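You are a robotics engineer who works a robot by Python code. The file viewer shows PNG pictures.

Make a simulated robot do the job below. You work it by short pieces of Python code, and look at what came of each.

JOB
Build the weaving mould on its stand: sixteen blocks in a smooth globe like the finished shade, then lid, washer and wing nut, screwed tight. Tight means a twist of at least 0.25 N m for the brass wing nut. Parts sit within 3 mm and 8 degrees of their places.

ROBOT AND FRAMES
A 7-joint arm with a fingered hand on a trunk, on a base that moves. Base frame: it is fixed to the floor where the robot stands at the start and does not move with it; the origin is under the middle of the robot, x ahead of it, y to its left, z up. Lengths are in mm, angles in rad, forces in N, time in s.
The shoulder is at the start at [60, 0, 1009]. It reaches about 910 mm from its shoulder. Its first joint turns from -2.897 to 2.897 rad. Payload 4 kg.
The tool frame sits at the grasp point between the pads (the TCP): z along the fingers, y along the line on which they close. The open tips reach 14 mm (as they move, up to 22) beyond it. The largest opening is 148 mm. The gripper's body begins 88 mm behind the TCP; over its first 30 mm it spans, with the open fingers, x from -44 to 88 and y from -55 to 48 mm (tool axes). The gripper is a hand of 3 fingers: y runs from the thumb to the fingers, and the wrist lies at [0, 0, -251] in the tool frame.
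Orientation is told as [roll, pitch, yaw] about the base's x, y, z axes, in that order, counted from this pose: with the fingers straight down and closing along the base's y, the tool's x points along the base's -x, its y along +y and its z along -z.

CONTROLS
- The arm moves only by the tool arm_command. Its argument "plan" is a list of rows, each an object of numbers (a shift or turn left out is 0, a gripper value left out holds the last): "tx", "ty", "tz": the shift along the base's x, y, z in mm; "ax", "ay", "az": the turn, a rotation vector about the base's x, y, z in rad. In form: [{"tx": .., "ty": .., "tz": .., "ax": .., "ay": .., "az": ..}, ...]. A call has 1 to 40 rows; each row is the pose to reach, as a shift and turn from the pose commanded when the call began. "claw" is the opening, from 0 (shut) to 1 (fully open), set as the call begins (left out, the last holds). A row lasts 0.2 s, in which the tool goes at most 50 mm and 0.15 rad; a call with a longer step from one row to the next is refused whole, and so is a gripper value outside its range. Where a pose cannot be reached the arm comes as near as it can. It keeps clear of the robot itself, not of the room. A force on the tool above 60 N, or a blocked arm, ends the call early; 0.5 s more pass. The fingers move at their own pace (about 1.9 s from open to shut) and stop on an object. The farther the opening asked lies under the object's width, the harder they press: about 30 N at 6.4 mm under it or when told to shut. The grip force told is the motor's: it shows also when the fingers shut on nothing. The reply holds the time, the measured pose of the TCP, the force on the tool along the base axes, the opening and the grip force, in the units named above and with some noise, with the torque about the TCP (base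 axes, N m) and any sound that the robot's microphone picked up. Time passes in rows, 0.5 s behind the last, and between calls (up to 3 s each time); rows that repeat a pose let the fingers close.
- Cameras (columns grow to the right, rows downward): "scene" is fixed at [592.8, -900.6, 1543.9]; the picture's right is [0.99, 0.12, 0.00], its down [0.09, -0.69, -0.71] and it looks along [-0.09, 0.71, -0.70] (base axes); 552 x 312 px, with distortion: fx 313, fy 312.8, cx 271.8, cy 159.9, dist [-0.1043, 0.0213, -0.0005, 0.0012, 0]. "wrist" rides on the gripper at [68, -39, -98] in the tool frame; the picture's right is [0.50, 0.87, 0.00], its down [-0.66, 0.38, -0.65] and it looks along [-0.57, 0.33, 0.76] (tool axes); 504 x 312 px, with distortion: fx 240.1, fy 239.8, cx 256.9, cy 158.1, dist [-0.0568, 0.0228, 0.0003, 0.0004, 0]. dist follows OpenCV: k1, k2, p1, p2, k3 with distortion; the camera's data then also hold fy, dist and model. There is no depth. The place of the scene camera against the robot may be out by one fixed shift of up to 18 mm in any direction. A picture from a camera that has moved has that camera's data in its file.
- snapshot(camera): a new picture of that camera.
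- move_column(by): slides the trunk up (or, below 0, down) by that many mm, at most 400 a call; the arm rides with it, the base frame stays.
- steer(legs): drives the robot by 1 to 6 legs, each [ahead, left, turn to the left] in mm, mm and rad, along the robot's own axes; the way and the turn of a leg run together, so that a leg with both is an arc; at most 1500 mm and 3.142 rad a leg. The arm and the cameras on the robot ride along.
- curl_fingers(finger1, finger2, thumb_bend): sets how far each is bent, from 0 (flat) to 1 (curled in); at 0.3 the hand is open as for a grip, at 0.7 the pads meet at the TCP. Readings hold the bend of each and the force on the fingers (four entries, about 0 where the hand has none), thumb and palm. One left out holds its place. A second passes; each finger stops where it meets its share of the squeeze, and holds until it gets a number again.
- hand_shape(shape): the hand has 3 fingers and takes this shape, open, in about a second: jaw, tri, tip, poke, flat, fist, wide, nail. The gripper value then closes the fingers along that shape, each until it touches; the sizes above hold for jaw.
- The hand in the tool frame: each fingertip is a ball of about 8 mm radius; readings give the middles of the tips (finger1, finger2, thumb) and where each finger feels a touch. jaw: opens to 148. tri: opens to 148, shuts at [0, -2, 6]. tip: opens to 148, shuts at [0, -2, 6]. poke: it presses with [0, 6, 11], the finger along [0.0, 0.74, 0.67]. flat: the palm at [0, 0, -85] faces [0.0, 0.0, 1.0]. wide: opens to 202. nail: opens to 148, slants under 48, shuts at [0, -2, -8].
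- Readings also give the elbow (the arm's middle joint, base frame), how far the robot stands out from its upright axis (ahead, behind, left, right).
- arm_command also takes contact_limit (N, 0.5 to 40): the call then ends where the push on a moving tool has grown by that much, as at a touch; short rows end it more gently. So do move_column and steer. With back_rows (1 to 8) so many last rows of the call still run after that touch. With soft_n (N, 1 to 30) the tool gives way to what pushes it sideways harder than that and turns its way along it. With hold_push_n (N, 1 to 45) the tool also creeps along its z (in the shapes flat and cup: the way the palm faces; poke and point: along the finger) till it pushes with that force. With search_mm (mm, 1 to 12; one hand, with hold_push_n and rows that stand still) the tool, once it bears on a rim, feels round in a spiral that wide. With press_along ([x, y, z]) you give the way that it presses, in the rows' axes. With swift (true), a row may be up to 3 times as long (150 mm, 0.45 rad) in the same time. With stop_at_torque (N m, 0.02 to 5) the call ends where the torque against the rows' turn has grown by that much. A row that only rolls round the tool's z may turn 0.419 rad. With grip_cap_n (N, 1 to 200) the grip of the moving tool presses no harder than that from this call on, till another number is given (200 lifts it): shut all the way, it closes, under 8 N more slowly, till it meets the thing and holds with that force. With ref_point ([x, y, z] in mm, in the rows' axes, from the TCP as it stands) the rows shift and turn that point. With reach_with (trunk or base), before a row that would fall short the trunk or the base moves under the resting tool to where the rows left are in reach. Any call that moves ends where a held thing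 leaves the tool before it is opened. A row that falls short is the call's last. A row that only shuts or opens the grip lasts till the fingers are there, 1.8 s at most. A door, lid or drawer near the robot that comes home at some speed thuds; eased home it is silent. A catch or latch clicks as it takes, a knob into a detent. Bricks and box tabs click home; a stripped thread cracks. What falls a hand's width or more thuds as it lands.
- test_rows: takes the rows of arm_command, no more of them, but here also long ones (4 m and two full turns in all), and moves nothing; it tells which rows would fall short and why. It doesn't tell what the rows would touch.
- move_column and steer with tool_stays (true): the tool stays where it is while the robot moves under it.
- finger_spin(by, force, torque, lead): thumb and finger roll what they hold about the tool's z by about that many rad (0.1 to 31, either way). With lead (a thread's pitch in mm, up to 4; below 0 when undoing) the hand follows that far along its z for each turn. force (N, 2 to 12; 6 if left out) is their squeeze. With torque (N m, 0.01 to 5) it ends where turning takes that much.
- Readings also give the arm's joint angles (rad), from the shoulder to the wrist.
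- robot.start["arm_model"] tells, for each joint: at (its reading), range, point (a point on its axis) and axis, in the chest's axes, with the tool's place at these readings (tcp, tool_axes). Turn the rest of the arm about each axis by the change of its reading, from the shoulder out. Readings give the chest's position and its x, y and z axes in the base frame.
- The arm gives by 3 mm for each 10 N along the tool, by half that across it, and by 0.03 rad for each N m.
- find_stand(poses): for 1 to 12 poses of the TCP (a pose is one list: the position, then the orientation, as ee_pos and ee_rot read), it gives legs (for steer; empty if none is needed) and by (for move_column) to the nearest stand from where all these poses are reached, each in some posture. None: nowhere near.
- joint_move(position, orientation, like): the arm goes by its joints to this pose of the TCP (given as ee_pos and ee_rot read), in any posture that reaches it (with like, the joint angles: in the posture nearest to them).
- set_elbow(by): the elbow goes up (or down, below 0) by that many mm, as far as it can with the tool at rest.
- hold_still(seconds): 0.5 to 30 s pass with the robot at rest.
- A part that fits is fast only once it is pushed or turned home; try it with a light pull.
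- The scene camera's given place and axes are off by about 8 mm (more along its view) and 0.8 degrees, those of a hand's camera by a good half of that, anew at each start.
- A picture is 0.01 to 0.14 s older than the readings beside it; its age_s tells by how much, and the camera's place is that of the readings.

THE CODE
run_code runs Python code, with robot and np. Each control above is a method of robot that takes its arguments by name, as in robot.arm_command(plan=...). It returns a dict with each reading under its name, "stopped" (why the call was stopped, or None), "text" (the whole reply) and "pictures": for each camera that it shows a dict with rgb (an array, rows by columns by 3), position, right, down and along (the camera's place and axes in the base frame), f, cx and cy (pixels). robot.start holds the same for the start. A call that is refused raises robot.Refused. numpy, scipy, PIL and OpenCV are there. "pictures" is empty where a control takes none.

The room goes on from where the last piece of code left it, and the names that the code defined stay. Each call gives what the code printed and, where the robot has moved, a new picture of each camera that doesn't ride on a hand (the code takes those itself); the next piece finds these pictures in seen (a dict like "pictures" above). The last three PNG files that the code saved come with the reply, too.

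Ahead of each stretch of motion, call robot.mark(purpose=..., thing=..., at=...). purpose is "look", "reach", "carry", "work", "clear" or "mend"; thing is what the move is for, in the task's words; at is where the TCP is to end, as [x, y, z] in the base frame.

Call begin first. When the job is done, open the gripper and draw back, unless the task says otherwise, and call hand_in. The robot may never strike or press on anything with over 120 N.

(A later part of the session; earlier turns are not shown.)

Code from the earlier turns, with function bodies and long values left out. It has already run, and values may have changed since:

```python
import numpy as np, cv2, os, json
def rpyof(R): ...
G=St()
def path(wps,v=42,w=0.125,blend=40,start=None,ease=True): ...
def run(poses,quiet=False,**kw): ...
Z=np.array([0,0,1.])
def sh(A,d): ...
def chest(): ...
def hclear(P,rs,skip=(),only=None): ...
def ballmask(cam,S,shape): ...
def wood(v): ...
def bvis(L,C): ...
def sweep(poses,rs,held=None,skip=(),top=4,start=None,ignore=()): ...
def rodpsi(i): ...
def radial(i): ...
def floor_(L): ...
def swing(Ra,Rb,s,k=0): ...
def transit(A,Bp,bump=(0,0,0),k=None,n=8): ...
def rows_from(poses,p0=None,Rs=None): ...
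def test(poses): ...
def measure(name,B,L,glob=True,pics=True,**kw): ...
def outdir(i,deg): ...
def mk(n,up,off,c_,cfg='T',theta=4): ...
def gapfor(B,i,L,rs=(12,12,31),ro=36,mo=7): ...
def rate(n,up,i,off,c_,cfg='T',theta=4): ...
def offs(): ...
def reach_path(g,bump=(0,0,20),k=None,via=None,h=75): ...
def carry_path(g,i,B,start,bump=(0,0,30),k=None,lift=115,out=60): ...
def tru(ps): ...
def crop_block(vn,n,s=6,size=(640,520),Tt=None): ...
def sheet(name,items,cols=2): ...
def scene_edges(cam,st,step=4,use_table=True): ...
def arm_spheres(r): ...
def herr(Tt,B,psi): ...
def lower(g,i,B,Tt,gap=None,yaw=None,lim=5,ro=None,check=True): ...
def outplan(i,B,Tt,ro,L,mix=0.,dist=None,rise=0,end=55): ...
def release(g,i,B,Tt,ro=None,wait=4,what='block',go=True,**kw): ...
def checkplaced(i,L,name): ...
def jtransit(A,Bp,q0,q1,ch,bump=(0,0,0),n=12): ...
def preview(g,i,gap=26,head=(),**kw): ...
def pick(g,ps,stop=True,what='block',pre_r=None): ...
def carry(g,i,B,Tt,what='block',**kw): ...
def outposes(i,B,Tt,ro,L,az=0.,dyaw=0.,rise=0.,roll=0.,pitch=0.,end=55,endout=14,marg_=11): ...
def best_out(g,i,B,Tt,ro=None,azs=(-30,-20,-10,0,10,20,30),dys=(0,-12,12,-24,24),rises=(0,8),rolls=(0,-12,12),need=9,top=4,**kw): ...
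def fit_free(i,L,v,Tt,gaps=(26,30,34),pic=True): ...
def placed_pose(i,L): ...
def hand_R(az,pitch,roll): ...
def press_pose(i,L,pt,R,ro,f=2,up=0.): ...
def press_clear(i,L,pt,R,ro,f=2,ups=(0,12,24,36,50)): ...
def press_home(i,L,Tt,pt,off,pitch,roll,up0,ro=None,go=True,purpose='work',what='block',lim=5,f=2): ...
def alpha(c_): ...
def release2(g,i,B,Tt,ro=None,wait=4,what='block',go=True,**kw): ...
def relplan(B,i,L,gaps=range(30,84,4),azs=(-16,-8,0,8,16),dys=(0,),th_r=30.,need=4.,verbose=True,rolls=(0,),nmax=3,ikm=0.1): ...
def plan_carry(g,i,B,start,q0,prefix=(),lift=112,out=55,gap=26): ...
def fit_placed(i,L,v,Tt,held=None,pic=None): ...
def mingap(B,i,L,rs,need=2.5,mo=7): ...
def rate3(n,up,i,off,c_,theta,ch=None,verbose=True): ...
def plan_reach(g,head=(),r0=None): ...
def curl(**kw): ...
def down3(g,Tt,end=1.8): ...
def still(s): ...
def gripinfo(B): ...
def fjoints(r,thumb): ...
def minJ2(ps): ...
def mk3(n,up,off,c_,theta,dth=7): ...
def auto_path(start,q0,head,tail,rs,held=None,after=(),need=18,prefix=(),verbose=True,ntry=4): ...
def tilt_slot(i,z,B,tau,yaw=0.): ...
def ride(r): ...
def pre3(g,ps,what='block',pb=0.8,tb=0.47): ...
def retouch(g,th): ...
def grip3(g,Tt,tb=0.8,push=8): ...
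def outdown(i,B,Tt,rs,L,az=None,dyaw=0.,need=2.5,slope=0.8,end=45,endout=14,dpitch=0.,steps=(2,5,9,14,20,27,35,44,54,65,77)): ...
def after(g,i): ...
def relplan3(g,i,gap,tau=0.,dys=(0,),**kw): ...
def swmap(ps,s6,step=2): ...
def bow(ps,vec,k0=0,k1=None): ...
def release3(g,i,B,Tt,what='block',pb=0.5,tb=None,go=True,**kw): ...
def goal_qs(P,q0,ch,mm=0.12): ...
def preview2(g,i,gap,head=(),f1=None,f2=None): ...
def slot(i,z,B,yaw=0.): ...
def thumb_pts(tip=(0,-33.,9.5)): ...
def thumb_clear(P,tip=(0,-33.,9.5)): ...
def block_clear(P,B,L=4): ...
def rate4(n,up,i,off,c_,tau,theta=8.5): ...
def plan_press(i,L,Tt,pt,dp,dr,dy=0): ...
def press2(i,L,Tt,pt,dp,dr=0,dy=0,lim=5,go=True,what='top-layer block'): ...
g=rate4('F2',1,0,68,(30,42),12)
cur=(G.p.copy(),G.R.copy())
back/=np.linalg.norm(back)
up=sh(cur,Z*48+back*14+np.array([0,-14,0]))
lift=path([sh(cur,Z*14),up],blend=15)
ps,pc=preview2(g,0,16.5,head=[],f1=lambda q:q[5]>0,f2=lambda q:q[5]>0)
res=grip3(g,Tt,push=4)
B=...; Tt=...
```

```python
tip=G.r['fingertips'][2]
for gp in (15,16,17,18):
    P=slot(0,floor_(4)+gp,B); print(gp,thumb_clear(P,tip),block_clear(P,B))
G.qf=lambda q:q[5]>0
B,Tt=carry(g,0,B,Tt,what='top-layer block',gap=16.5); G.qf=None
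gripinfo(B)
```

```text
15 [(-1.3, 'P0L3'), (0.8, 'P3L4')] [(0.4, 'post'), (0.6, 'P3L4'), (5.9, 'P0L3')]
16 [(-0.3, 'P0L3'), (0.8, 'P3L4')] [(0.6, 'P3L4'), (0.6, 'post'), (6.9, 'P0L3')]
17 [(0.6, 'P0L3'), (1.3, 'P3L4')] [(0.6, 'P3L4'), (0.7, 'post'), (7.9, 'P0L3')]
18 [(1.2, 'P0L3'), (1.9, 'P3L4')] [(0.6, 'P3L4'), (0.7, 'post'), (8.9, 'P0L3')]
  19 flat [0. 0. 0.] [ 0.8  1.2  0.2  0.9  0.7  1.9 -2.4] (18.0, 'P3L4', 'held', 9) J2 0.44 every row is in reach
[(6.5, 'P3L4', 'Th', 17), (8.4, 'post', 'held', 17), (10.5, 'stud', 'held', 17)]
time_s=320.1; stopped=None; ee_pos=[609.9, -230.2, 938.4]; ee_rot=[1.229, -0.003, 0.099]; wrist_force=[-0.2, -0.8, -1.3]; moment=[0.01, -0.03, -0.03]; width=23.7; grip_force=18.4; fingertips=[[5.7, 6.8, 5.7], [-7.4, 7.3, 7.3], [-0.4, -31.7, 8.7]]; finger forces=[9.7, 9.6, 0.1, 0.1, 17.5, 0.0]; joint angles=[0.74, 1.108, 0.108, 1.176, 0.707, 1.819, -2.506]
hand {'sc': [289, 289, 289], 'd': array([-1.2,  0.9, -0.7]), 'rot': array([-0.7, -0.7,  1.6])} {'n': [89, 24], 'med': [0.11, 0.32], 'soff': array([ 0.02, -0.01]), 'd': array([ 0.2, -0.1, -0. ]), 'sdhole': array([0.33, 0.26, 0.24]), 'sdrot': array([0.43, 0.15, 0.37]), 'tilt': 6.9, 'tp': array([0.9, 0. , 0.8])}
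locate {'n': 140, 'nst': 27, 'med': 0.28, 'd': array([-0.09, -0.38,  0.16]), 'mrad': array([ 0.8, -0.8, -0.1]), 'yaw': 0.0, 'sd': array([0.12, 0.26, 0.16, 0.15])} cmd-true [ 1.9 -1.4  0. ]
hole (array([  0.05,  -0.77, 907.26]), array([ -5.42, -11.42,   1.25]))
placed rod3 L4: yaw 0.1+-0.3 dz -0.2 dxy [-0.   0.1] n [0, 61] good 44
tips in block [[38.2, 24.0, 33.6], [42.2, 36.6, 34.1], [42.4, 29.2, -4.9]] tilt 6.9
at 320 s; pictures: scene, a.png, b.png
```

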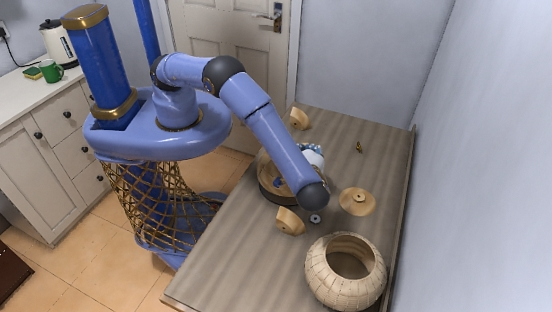

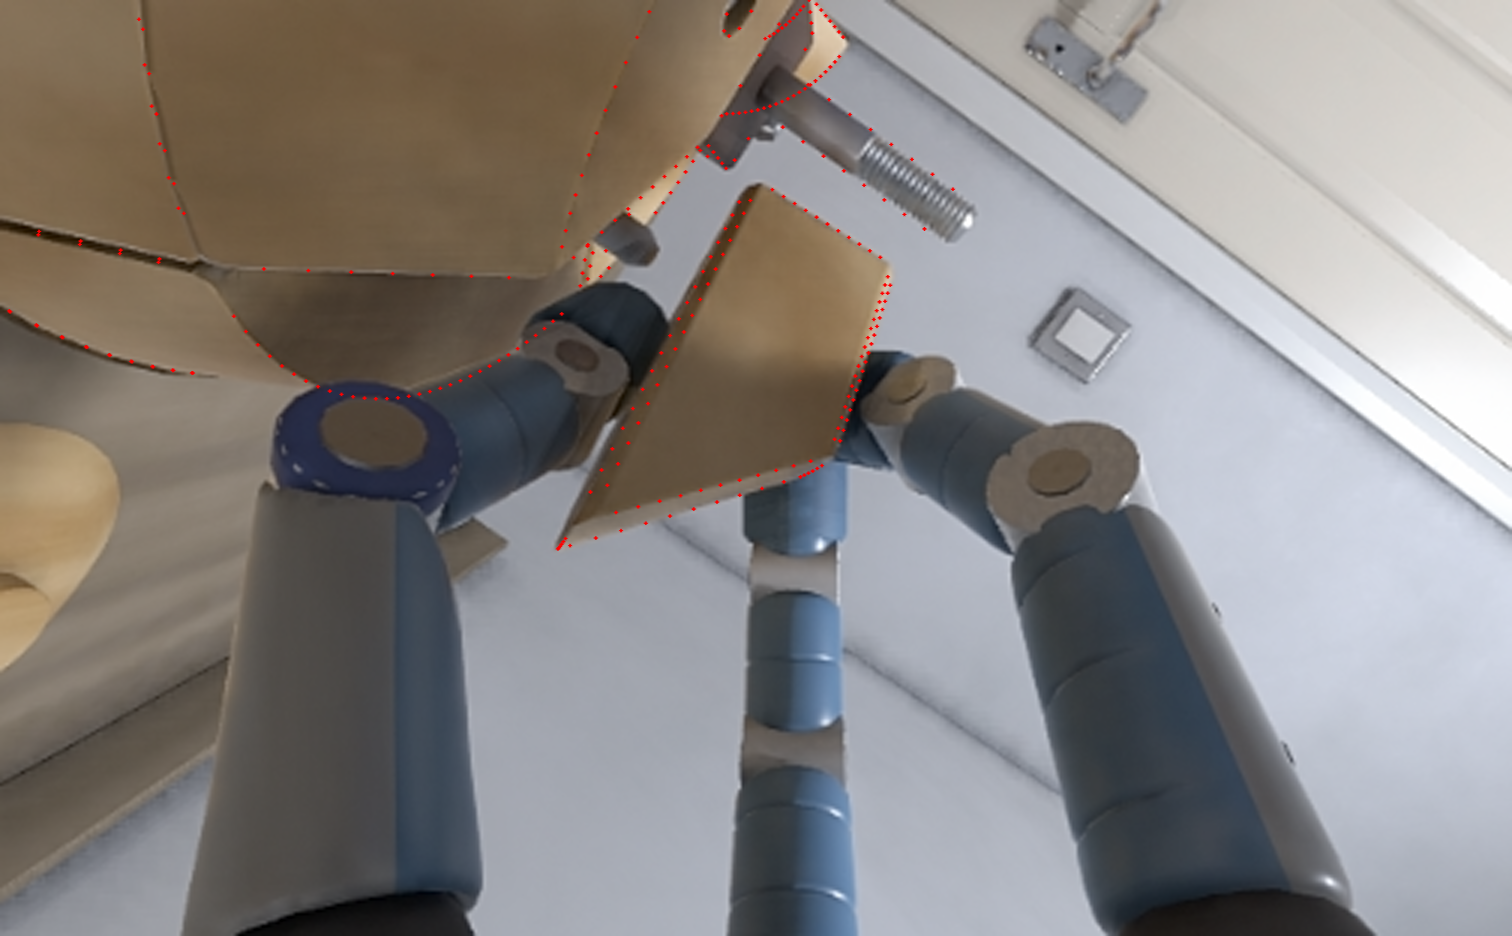

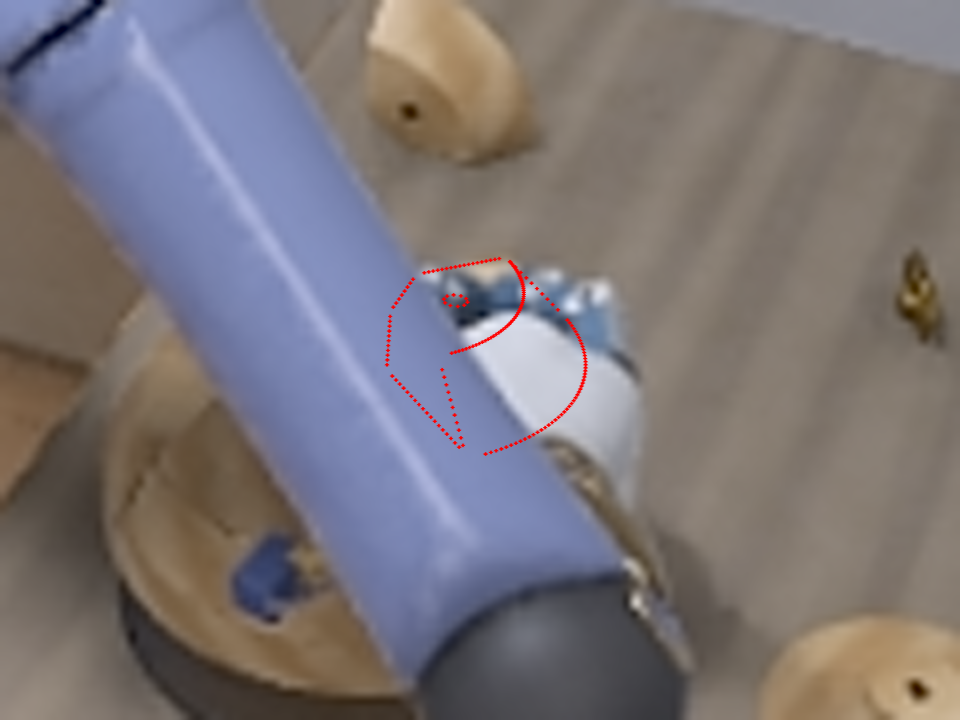

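```python
tip=G.r['fingertips'][2]
for tau in (10,12,14):
  G.tau=tau
  for gp in (16,17,18):
    P=slot(0,floor_(4)+gp,B,0.005); print(tau,gp,thumb_clear(P,tip),block_clear(P,B))
G.tau=12
```

```text
10 16 [(-2.8, 'P0L3'), (-0.5, 'P3L4')] [(0.6, 'P3L4'), (0.7, 'post'), (8.2, 'P0L3')]
10 17 [(-1.8, 'P0L3'), (-0.5, 'P3L4')] [(0.6, 'P3L4'), (0.8, 'post'), (9.2, 'P0L3')]
10 18 [(-0.8, 'P0L3'), (-0.1, 'P3L4')] [(0.6, 'P3L4'), (0.8, 'post'), (10.2, 'P0L3')]
12 16 [(-0.5, 'P0L3'), (0.4, 'P3L4')] [(0.6, 'P3L4'), (0.7, 'post'), (6.7, 'P0L3')]
12 17 [(0.3, 'P0L3'), (0.6, 'P3L4')] [(0.6, 'P3L4'), (0.8, 'post'), (7.7, 'P0L3')]
12 18 [(0.6, 'P3L4'), (0.9, 'P0L3')] [(0.6, 'P3L4'), (0.8, 'post'), (8.7, 'P0L3')]
14 16 [(0.5, 'P3L4'), (1.3, 'P0L3')] [(0.6, 'P3L4'), (0.6, 'post'), (5.2, 'P0L3')]
14 17 [(1.1, 'P3L4'), (2.3, 'P0L3')] [(0.6, 'P3L4'), (0.7, 'post'), (6.2, 'P0L3')]
14 18 [(1.8, 'P3L4'), (3.3, 'P0L3')] [(0.6, 'P3L4'), (0.7, 'post'), (7.2, 'P0L3')]
at 320 s; pictures: none, as the robot has not moved
```

```python
G.tau=13.5
B,Tt=lower(g,0,B,Tt,gap=17.3,check=True,lim=4,yaw=0.003)
print(G.r['touch'],G.r['fingertips'])
for dy in (-10,0,10):
    release3(g,0,B,Tt,go=False,dyaw=dy,slope=0.8,need=1.5)
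```

```text
gap 17.3 ('P3L4', 'Th') yaw 0.2 every row is in reach
time_s=321.4; stopped=None; ee_pos=[610.8, -230.0, 921.1]; ee_rot=[1.215, -0.012, 0.086]; wrist_force=[0.1, -0.1, -0.6]; moment=[0.01, 0.02, -0.02]; width=23.7; grip_force=18.4; fingertips=[[5.7, 6.8, 5.7], [-7.4, 7.3, 7.3], [-0.4, -31.7, 8.7]]; finger forces=[9.9, 9.6, 0.0, 0.1, 17.5, 0.1]; joint angles=[0.742, 1.129, 0.106, 1.185, 0.703, 1.778, -2.531]
hand {'sc': None, 'd': array([ 0.,  0., -0.]), 'rot': array([-0.1, -0. , -0.2])} {'n': [81, 10], 'med': [0.11, 0.12], 'soff': array([0.01, 0.01]), 'd': array([-0.,  0.,  0.]), 'sdhole': array([0.32, 0.28, 0.26]), 'sdrot': array([0.45, 0.16, 0.37]), 'tilt': 6.9, 'tp': array([0.6, 0. , 0.2])}
locate {'n': 122, 'nst': 20, 'med': 0.27, 'd': array([-0.5 , -0.8 , -0.35]), 'mrad': array([ 0.1, -0.2,  0.4]), 'yaw': -0.01, 'sd': array([0.13, 0.24, 0.14, 0.16])} cmd-true [ 1.4 -1.6  0.1]
hole (array([  0.86,   0.2 , 889.17]), array([ -5.46, -12.32,   0.3 ])) gap 17.2
[[6.1, 2.3, 7.0], [-6.4, 1.8, 8.2], [-0.1, -27.1, 8.1]] [[5.7, 6.8, 5.7], [-7.4, 7.3, 7.3], [-0.4, -31.7, 8.7]]
45.0 [ 0.  -1.  -2.  -3.  -4.  -5.5 -6.  -6. ] -33 [(0.8, 'P0L3', 'Th', 2), (0.9, 'P3L4', 'Th', 0), (3.4, 'P3L3', 'Th', 0)] [(16.7, 'P0L3', 'Th', 0)] every row is in reach
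NOT MOVED
45.0 [ 0.  -1.  -2.  -3.  -4.  -5.5 -6.  -6. ] -33 [(0.9, 'P3L4', 'Th', 0), (1.2, 'P0L3', 'Th', 2), (3.4, 'P3L3', 'Th', 0)] [(16.7, 'P0L3', 'Th', 0)] every row is in reach
NOT MOVED
45.0 [ 0. -1. -2. -3. -5. -6. -6. -6.] -33 [(0.9, 'P3L4', 'Th', 0), (1.2, 'P0L3', 'Th', 2), (3.5, 'P3L3', 'Th', 0)] [(16.7, 'P0L3', 'Th', 0)] would fall short: row 8, 9, 10, 11 (row 8: joint 6 at its end (1 is at the shoulder); short by 5.0 mm and 0.017 rad; no 
NOT MOVED
at 321 s; pictures: scene, a.png, b.png
```

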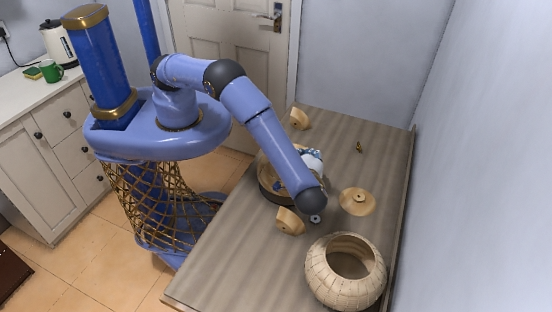

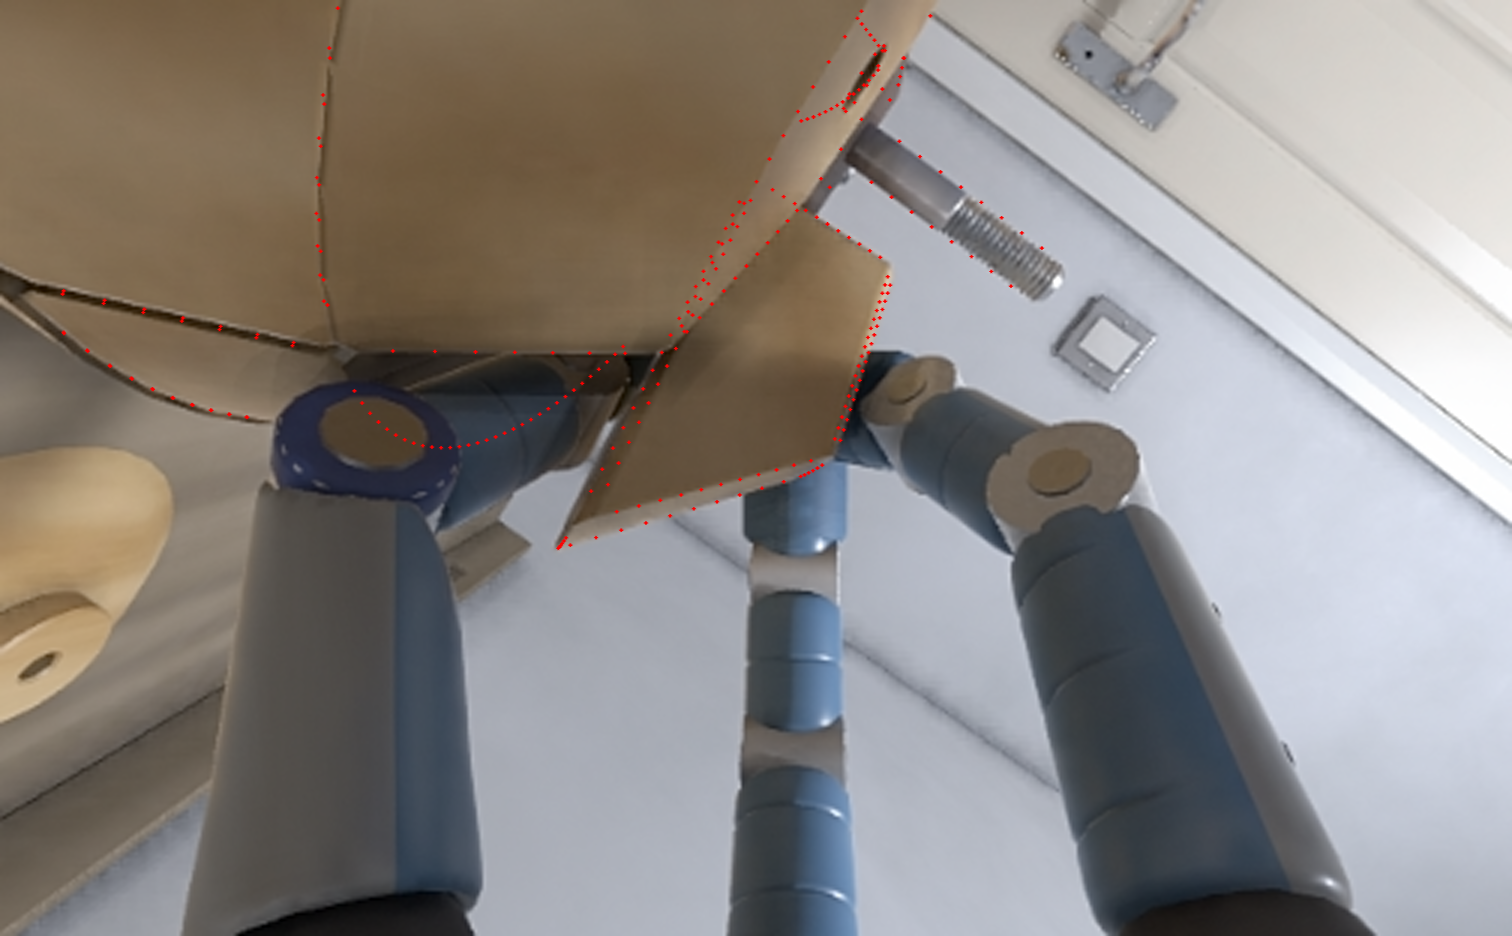

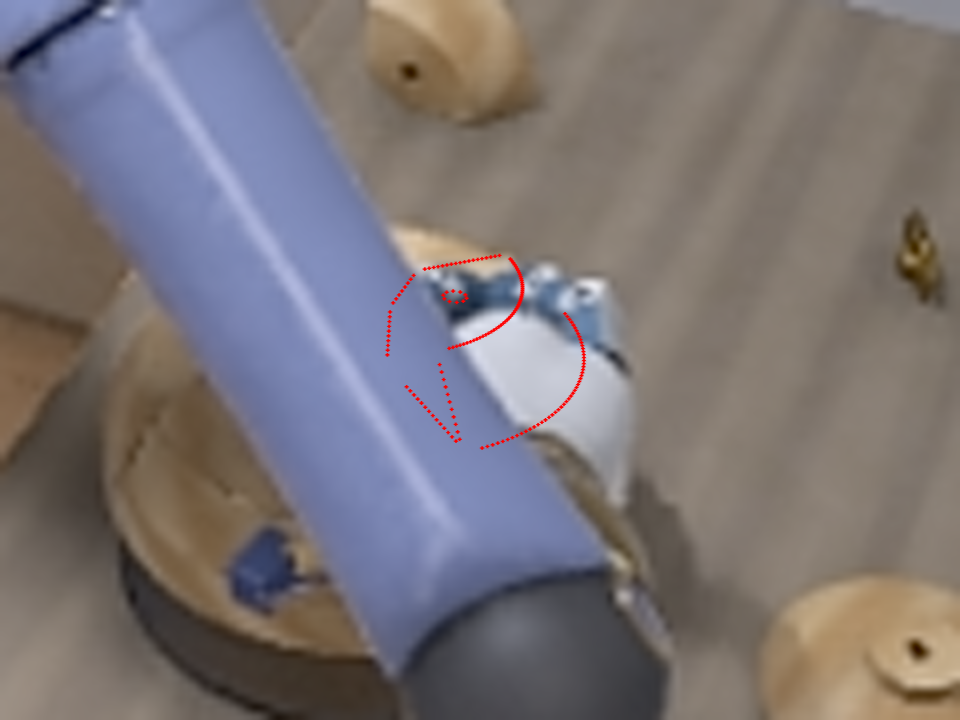

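```python
Tt2=release3(g,0,B,Tt,what='top-layer block',dyaw=-3,slope=0.8,need=1.8,end=38)
if Tt2 is not None: Tt=Tt2
print(G.r['joint angles'])
```

```text
45.0 [ 0.  -0.5 -1.5 -2.5 -3.5 -5.  -6.  -6. ] -33 [(0.9, 'P3L4', 'Th', 0), (1.4, 'P0L3', 'Th', 2), (3.4, 'P3L3', 'Th', 0)] [(16.7, 'P0L3', 'Th', 0)] every row is in reach
time_s=322.7; stopped=None; ee_pos=[610.9, -230.2, 920.7]; ee_rot=[1.215, -0.012, 0.086]; wrist_force=[0.4, 0.9, -0.8]; moment=[-0.02, 0.0, -0.01]; width=45.7; grip_force=0.1; fingertips=[[30.3, 22.0, 6.7], [-31.7, 20.9, 7.7], [-0.2, -31.7, 9.2]]; finger forces=[0.0, 0.0, 0.0, 0.0, 0.7, 0.1]; joint angles=[0.742, 1.131, 0.105, 1.185, 0.703, 1.778, -2.531]
bend [0.54, 0.53, 0.6] touch [None, None, [0.2, -25.6, 8.8]]
time_s=325.5; stopped=None; ee_pos=[649.0, -275.9, 963.6]; ee_rot=[1.212, -0.01, 0.033]; wrist_force=[-1.2, -0.2, 0.4]; moment=[-0.01, 0.02, 0.0]; width=51.0; grip_force=0.0; fingertips=[[39.7, 22.2, 6.6], [-39.1, 22.8, 5.7], [-0.2, -31.2, 8.8]]; finger forces=[0.0, 0.0, 0.0, 0.1, 0.0, 0.0]; joint angles=[0.764, 1.225, 0.133, 0.833, 0.754, 1.941, -2.32]
[]
rod0 L4: yaw -1.0 gap -0.3+-0.2 dxy [0.  0.2] droop -0.2 side 0.1 n [0, 94] good 66
placed rod0 L4: yaw -0.9+-0.4 dz -0.2 dxy [-0.   0.2] n [0, 94] good 63
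[0.764, 1.225, 0.133, 0.833, 0.754, 1.941, -2.32]
at 326 s; pictures: scene, a.png, b.png, c.png
```

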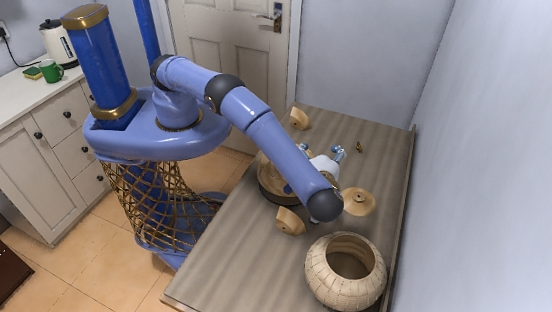

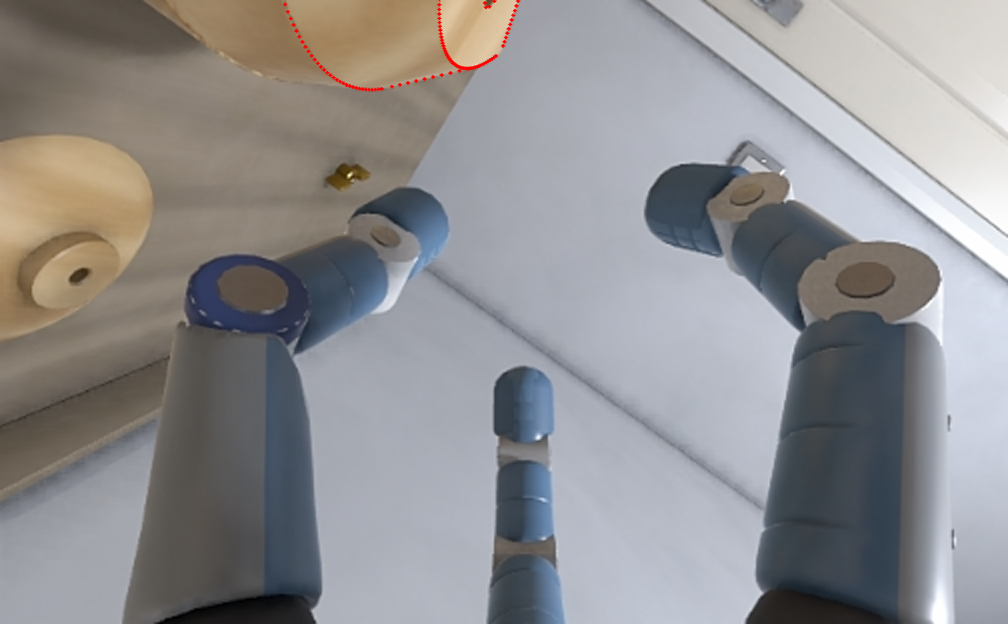

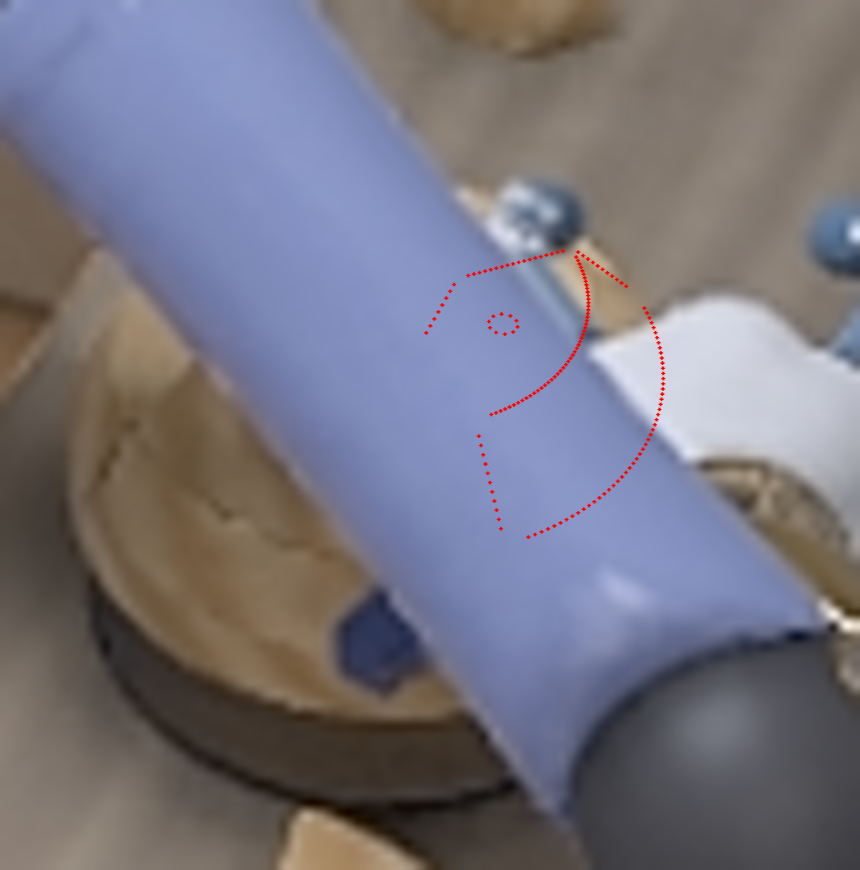

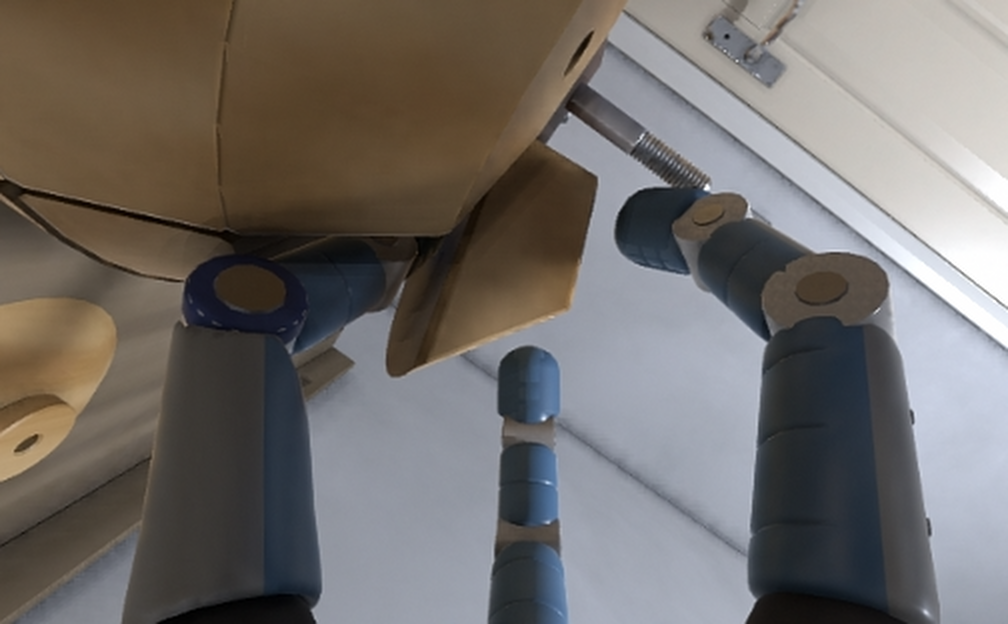

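```python
for off,c_,tau in ((62,(30,43),10),(62,(30,43),12),(60,(31,42),12),(64,(31,42),13),(58,(32,42),12),(55,(33,42),11)):
    g=rate4('F3',-1,2,off,c_,tau)
print(np.degrees(rodpsi(2)), chest()[0])
```

```text
F3 rod2 off62 tau10 (30, 43) m [ 4.2 16. ] hole 10.4 pick (27.3, 'table', 'F2') gap 17.5 eng 7.7 [(1.8, 'P2L3'), (5.9, 'P3L4')] [(0.5, 'P3L4'), (0.6, 'post'), (9.7, 'stud')] [(19.8, 'stud', 'F2'), (30.0, 'post', 'F2')] IK [0.75, 0.27, 0.13]
F3 rod2 off62 tau12 (30, 43) m [ 4.2 16. ] hole 10.4 pick (27.3, 'table', 'F2') gap 15.0 eng 10.2 [(1.5, 'P2L3'), (5.7, 'P3L4')] [(0.3, 'post'), (0.6, 'P3L4'), (6.9, 'P2L3')] [(18.5, 'stud', 'F2'), (27.8, 'post', 'F2')] IK [0.75, 0.26, 0.12]
F3 rod2 off60 tau12 (31, 42) m [ 4.5 16.2] hole 9.6 pick (27.2, 'table', 'F2') gap 15.5 eng 9.7 [(1.8, 'P2L3'), (7.0, 'rod')] [(0.3, 'post'), (0.6, 'P3L4'), (7.8, 'P2L3')] [(18.5, 'stud', 'F2'), (28.1, 'post', 'F2')] IK [0.79, 0.23, 0.09]
F3 rod2 off64 tau13 (31, 42) m [ 3.9 16.1] hole 9.3 pick (25.5, 'table', 'F2') gap 15.0 eng 10.2 [(1.8, 'P2L3'), (4.9, 'P3L4')] [(0.3, 'post'), (0.6, 'P3L4'), (5.9, 'P2L3')] [(16.6, 'stud', 'F2'), (27.4, 'post', 'F2')] IK [0.73, 0.28, 0.14]
F3 rod2 off58 tau12 (32, 42) m [ 4.1 15.6] hole 9.8 pick (28.0, 'table', 'F2') gap 15.5 eng 9.7 [(1.8, 'P2L3'), (7.4, 'rod')] [(0.3, 'post'), (0.6, 'P3L4'), (8.1, 'P2L3')] [(19.4, 'stud', 'F2'), (28.5, 'post', 'F2')] IK [0.82, 0.2, 0.06]
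F3 rod2 off55 tau11 (33, 42) m [ 3.8 15. ] hole 10.2 pick (29.3, 'table', 'F2') gap 16.0 eng 9.2 [(1.7, 'P2L3'), (7.7, 'rod')] [(0.3, 'post'), (0.5, 'P3L4'), (9.1, 'stud')] [(21.4, 'stud', 'F2'), (28.7, 'disc', 'cam')] IK [0.87, 0.16, 0.02]
164.0484557444948 [ 116.3  -97.3 1087.8]
at 326 s; pictures: none, as the robot has not moved
```

```python
g=rate4('F3',-1,2,62,(30,43),12); g['lift']=120; g['pre']=56; g['outk']=0.7; g['outa']=30
relplan3(g,2,15.5,tau=12,dys=(0,10,20),need=1.5)
print(np.round(rpyof(g['pk'][1]),2),g['pk'][0].round())
ps,pc=preview2(g,2,15.5,head=[],f1=lambda q:q[5]>0,f2=lambda q:q[5]>0)
print(None if ps is None else len(ps),None if pc is None else len(pc))
ps_b,pc_b=preview2(g,2,15.5,head=[],f1=None,f2=None)
print(sweep([Tt],[10,10,52],top=3))
```

```text
F3 rod2 off62 tau12 (30, 43) m [ 4.2 16. ] hole 10.4 pick (27.3, 'table', 'F2') gap 15.0 eng 10.2 [(1.5, 'P2L3'), (5.7, 'P3L4')] [(0.3, 'post'), (0.6, 'P3L4'), (6.9, 'P2L3')] [(18.5, 'stud', 'F2'), (27.8, 'post', 'F2')] IK [0.75, 0.26, 0.12]
  dy 0 45.0 [ 0.   0.  -3.  -7.  -8.5 -8.5 -8.5 -8.5] 31 [(-0.3, 'stud', 'F2', 0), (3.4, 'P2L3', 'Th', 4), (8.1, 'P3L4', 'Th', 0)] [0.21, 0.16, 0.14]
  dy 10 45.0 [ 0.   0.   0.  -4.  -8.5 -8.5 -8.5 -8.5] 31 [(-0.3, 'stud', 'F2', 0), (3.4, 'P2L3', 'Th', 4), (8.0, 'P3L4', 'Th', 0)] [0.21, 0.28, 0.26]
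  dy 20 45.0 [ 0.   0.   0.  -4.  -8.5 -8.5 -8.5 -8.5] 31 [(-0.4, 'stud', 'F2', 0), (3.4, 'P2L3', 'Th', 4), (8.0, 'P3L4', 'Th', 0)] [0.21, 0.39, 0.36]
[-0.21  0.3   2.86] [ 574. -406.  807.]
  30 flat [0. 0. 0.] [0.8 0.6 0.  1.9 0.6 0.7 0.6] (32.8, 'P0L3', 'Th', 1) J2 0.56 every row is in reach
  29 joint [ 0.  0. 60.] [ 1.4  0.6  0.3  2.4  1.1  1.2 -2.8] (23.5, 'P3L4', 'held', 3) J2 0.4 every row is in reach
30 29
  30 flat [0. 0. 0.] [0.8 0.6 0.  1.9 0.6 0.7 0.6] (32.8, 'P0L3', 'Th', 1) J2 0.56 every row is in reach
  29 joint [ 0.  0. 60.] [ 1.4  0.6  0.3  2.4  1.1  1.2 -2.8] (23.5, 'P3L4', 'held', 3) J2 0.4 every row is in reach
[(38.8, 'P3L4', 'Th', 0), (39.0, 'P0L3', 'Th', 0), (43.6, 'P0L4', 'Th', 0)]
at 326 s; pictures: scene
```

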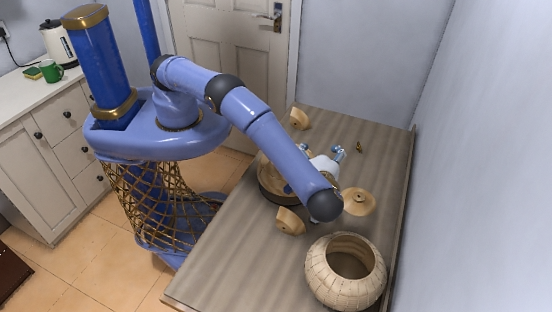

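```python
Tt=pre3(g,ps,'top-layer block',pb=0.7)
if Tt is not None: retouch(g,12)
```

```text
time_s=326.8; stopped=None; ee_pos=[649.1, -275.9, 963.5]; ee_rot=[1.212, -0.01, 0.033]; wrist_force=[0.1, -0.2, -0.3]; moment=[0.01, -0.03, -0.01]; width=47.9; grip_force=0.0; fingertips=[[17.2, 10.1, 9.1], [-18.6, 9.3, 8.6], [-1.1, -50.4, 5.6]]; finger forces=[0.0, 0.1, 0.0, 0.1, 0.0, 0.1]; joint angles=[0.764, 1.225, 0.133, 0.833, 0.754, 1.943, -2.32]
bend [0.62, 0.62, 0.47] touch None
time_s=333.3; stopped=None; ee_pos=[567.2, -402.5, 860.2]; ee_rot=[-0.209, 0.294, 2.855]; wrist_force=[-0.5, 0.3, -0.5]; moment=[0.0, 0.0, 0.0]; width=40.3; grip_force=0.1; fingertips=[[7.2, 3.7, 6.4], [-7.5, 4.7, 5.8], [-1.1, -50.4, 5.6]]; finger forces=[0.0, 0.0, 0.0, 0.0, 0.1, 0.1]; joint angles=[0.342, 0.756, -0.641, 1.854, 1.126, 0.855, 0.147]
bend [0.7, 0.69, 0.47]
pre {'n': 161, 'nst': 0, 'med': 0.24, 'd': array([-0.44, -0.29,  0.36]), 'mrad': array([ 1. ,  0.6, -0.2]), 'yaw': -0.03, 'sd': array([0.19, 0.12, 0.23, 0.16])} cmd-true [ 2.3 -1.6  1.9]
rt 36.8 tips in block [[38.2, 40.9, 33.8], [24.0, 37.0, 35.0], [26.7, 50.0, -18.9]]
at 333 s; pictures: scene, a.png
```

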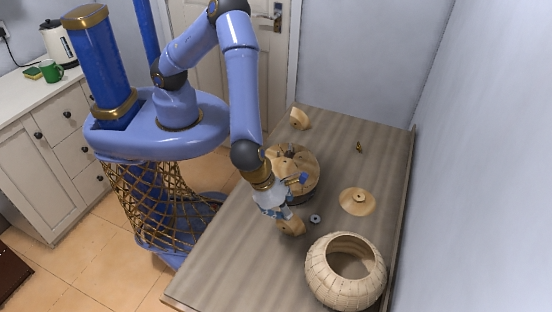

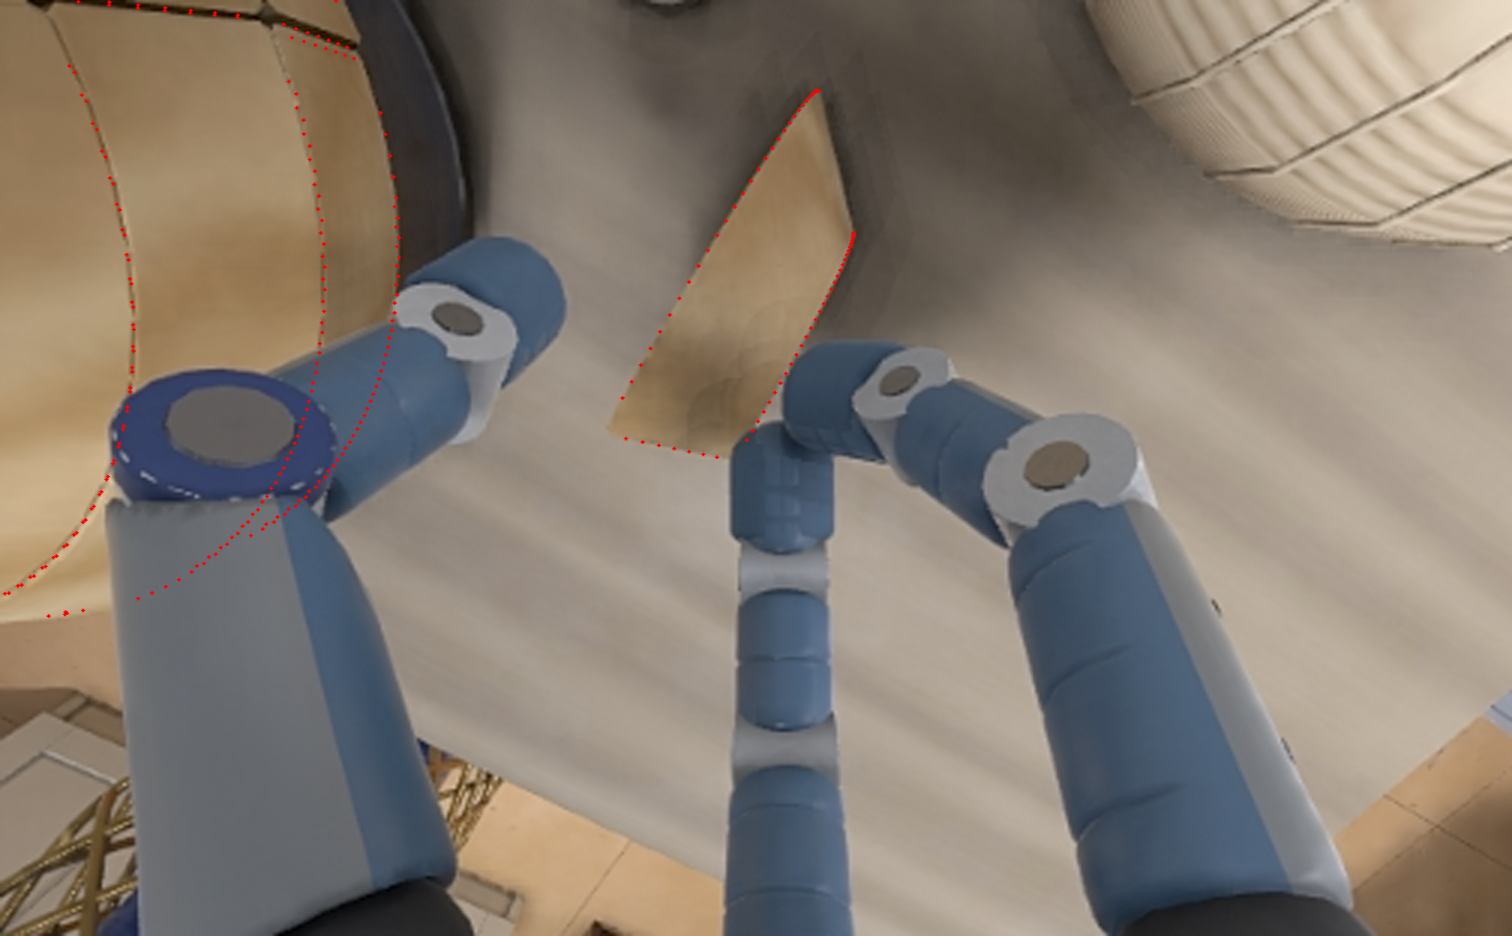

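```python
res=grip3(g,Tt,push=4)
if res is not None: B,Tt=res
print(G.r['joint angles'])
```

```text
time_s=334.7; stopped=None; ee_pos=[573.3, -407.7, 808.8]; ee_rot=[-0.203, 0.297, 2.868]; wrist_force=[0.0, -0.6, 0.3]; moment=[0.01, -0.03, 0.0]; width=40.3; grip_force=0.0; fingertips=[[7.2, 3.7, 6.4], [-7.5, 4.7, 5.8], [-1.1, -50.4, 5.6]]; finger forces=[0.0, 0.0, 0.0, 0.0, 0.0, 0.0]; joint angles=[0.401, 0.873, -0.559, 1.815, 1.223, 0.789, 0.051]
bend [0.7, 0.69, 0.47] touch None
time_s=336.0; stopped=None; ee_pos=[573.2, -407.9, 811.0]; ee_rot=[-0.205, 0.298, 2.864]; wrist_force=[0.4, 1.6, 1.4]; moment=[0.02, -0.03, 0.01]; width=24.2; grip_force=17.7; fingertips=[[7.0, 7.5, 6.8], [-7.4, 7.4, 7.2], [-0.1, -31.1, 7.4]]; finger forces=[8.9, 8.6, 0.0, 0.1, 17.4, 0.1]; joint angles=[0.401, 0.869, -0.559, 1.815, 1.222, 0.791, 0.052]
bend [0.68, 0.69, 0.6] touch [[7.2, 2.6, 7.5], [-7.1, 2.3, 6.1], [-0.1, -25.9, 7.8]]
hand {'sc': [348, 348, 347], 'd': array([ 1.2, -1.1,  1.3]), 'rot': array([5.2, 1.2, 0. ])} {'n': [104, 59], 'med': [0.1, 0.18], 'soff': array([-0.07, -0.04]), 'd': array([ 0.1,  0.2, -0.1]), 'sdhole': array([0.25, 0.58, 0.24]), 'sdrot': array([0.23, 0.16, 0.33]), 'tilt': 6.6, 'tp': array([0. , 0. , 0.6])}
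locate {'n': 82, 'nst': 0, 'med': 0.37, 'd': array([ 0.02, -0.27, -0.4 ]), 'mrad': array([-0.1, -0. , -0. ]), 'yaw': 0.0, 'sd': array([0.68, 0.56, 0.62, 0.17])} cmd-true [ 3.  -1.5 -0.7]
vs table [0.3 2.9 2.8] [5.  1.3 0.1]
tips in block [[36.6, 42.4, 33.4], [22.9, 37.8, 33.4], [28.4, 43.9, -4.9]] tilt 6.6
[0.401, 0.869, -0.559, 1.815, 1.222, 0.791, 0.052]
at 336 s; pictures: scene, a.png, b.png
```

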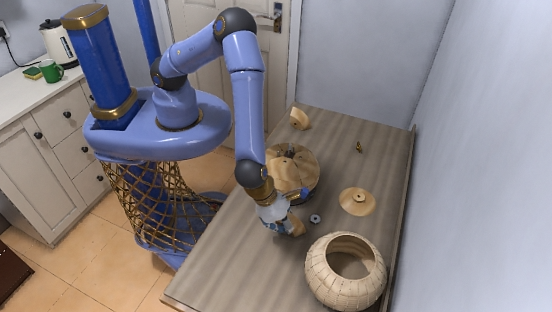

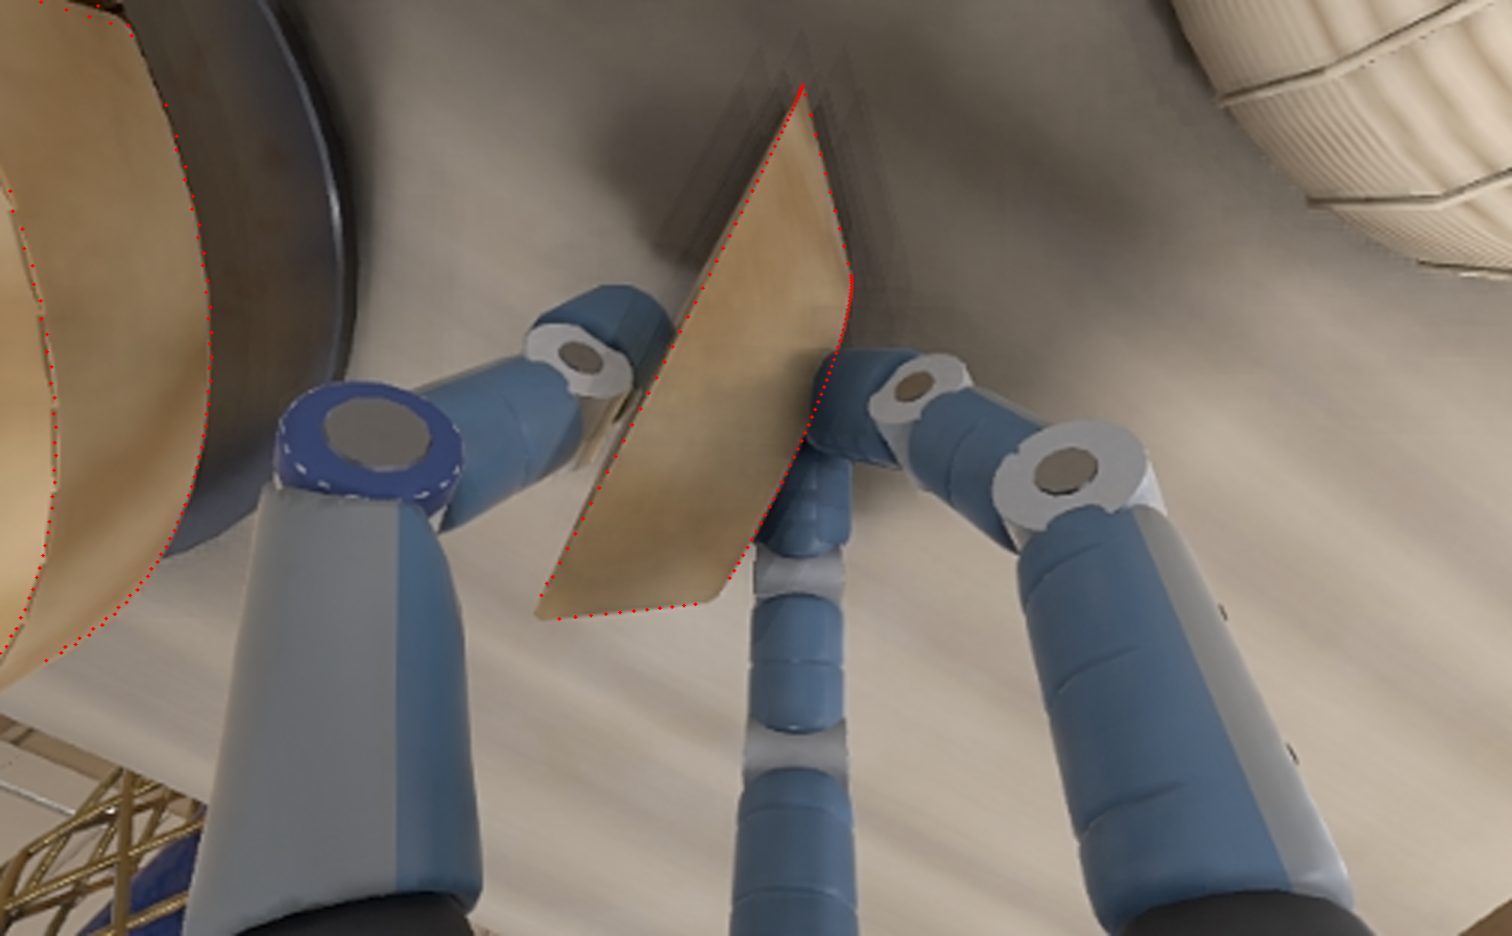

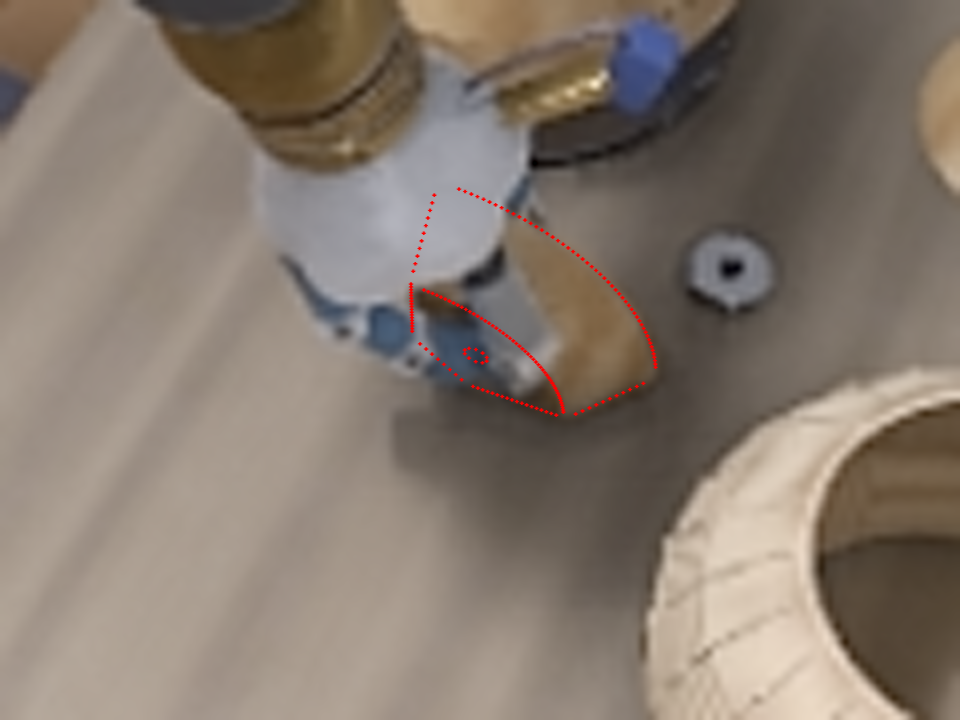

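```python
G.tau=13; tip=G.r['fingertips'][2]
for gp in (15,16,17,18):
    P=slot(2,floor_(4)+gp,B); print(gp,thumb_clear(P,tip),block_clear(P,B))
G.qf=lambda q:q[5]>0
B,Tt=carry(g,2,B,Tt,what='top-layer block',gap=16.5); G.qf=None
gripinfo(B)
```

```text
15 [(0.1, 'P2L3'), (4.3, 'P3L4')] [(0.3, 'post'), (0.6, 'P3L4'), (6.3, 'P2L3')]
16 [(1.1, 'P2L3'), (4.3, 'P3L4')] [(0.4, 'post'), (0.6, 'P3L4'), (7.3, 'P2L3')]
17 [(2.1, 'P2L3'), (4.7, 'P3L4')] [(0.4, 'post'), (0.6, 'P3L4'), (8.3, 'P2L3')]
18 [(2.9, 'P2L3'), (5.2, 'P3L4')] [(0.6, 'P3L4'), (0.6, 'post'), (9.2, 'stud')]
  28 joint [ 0.  0. 60.] [ 1.1  0.6  0.   2.4  1.2  1.3 -2.9] (20.5, 'P3L4', 'held', 9) J2 0.43 every row is in reach
[(7.9, 'post', 'held', 26), (9.5, 'P3L4', 'Th', 26), (9.9, 'stud', 'held', 26)]
time_s=342.1; stopped=None; ee_pos=[514.0, -202.5, 938.0]; ee_rot=[1.235, -0.001, -0.766]; wrist_force=[0.1, -0.9, -0.6]; moment=[-0.04, 0.01, -0.04]; width=24.2; grip_force=18.7; fingertips=[[6.6, 7.0, 5.9], [-7.1, 6.9, 5.9], [0.0, -30.5, 9.6]]; finger forces=[9.6, 9.6, 0.0, 0.0, 17.7, 0.1]; joint angles=[0.883, 0.653, -0.143, 2.314, 1.307, 1.361, -2.985]
hand {'sc': [298, 298, 298], 'd': array([-0.4, -0.3, -0.8]), 'rot': array([-0.5, -0.5, -1. ])} {'n': [105, 57], 'med': [0.16, 0.21], 'soff': array([-0.05, -0.02]), 'd': array([-0.3, -0.3,  0.2]), 'sdhole': array([0.26, 0.67, 0.28]), 'sdrot': array([0.28, 0.21, 0.38]), 'tilt': 7.8, 'tp': array([-0.3,  0.9,  0.1])}
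locate {'n': 231, 'nst': 9, 'med': 0.2, 'd': array([ 0.99, -0.21,  0.2 ]), 'mrad': array([-0.5, -0.1,  1.2]), 'yaw': -0.07, 'sd': array([0.27, 0.19, 0.18, 0.15])} cmd-true [ 1.5 -1.5  0.6]
hole (array([ -1.63,  -1.4 , 907.51]), array([11.11,  3.12, -0.83]))
placed rod3 L4: yaw 0.8+-0.4 dz 0.2 dxy [-0.3  0.2] n [164, 68] good 139
tips in block [[36.7, 43.5, 33.7], [23.7, 39.3, 33.7], [29.7, 42.7, -3.9]] tilt 7.8
at 342 s; pictures: scene, a.png, b.png
```

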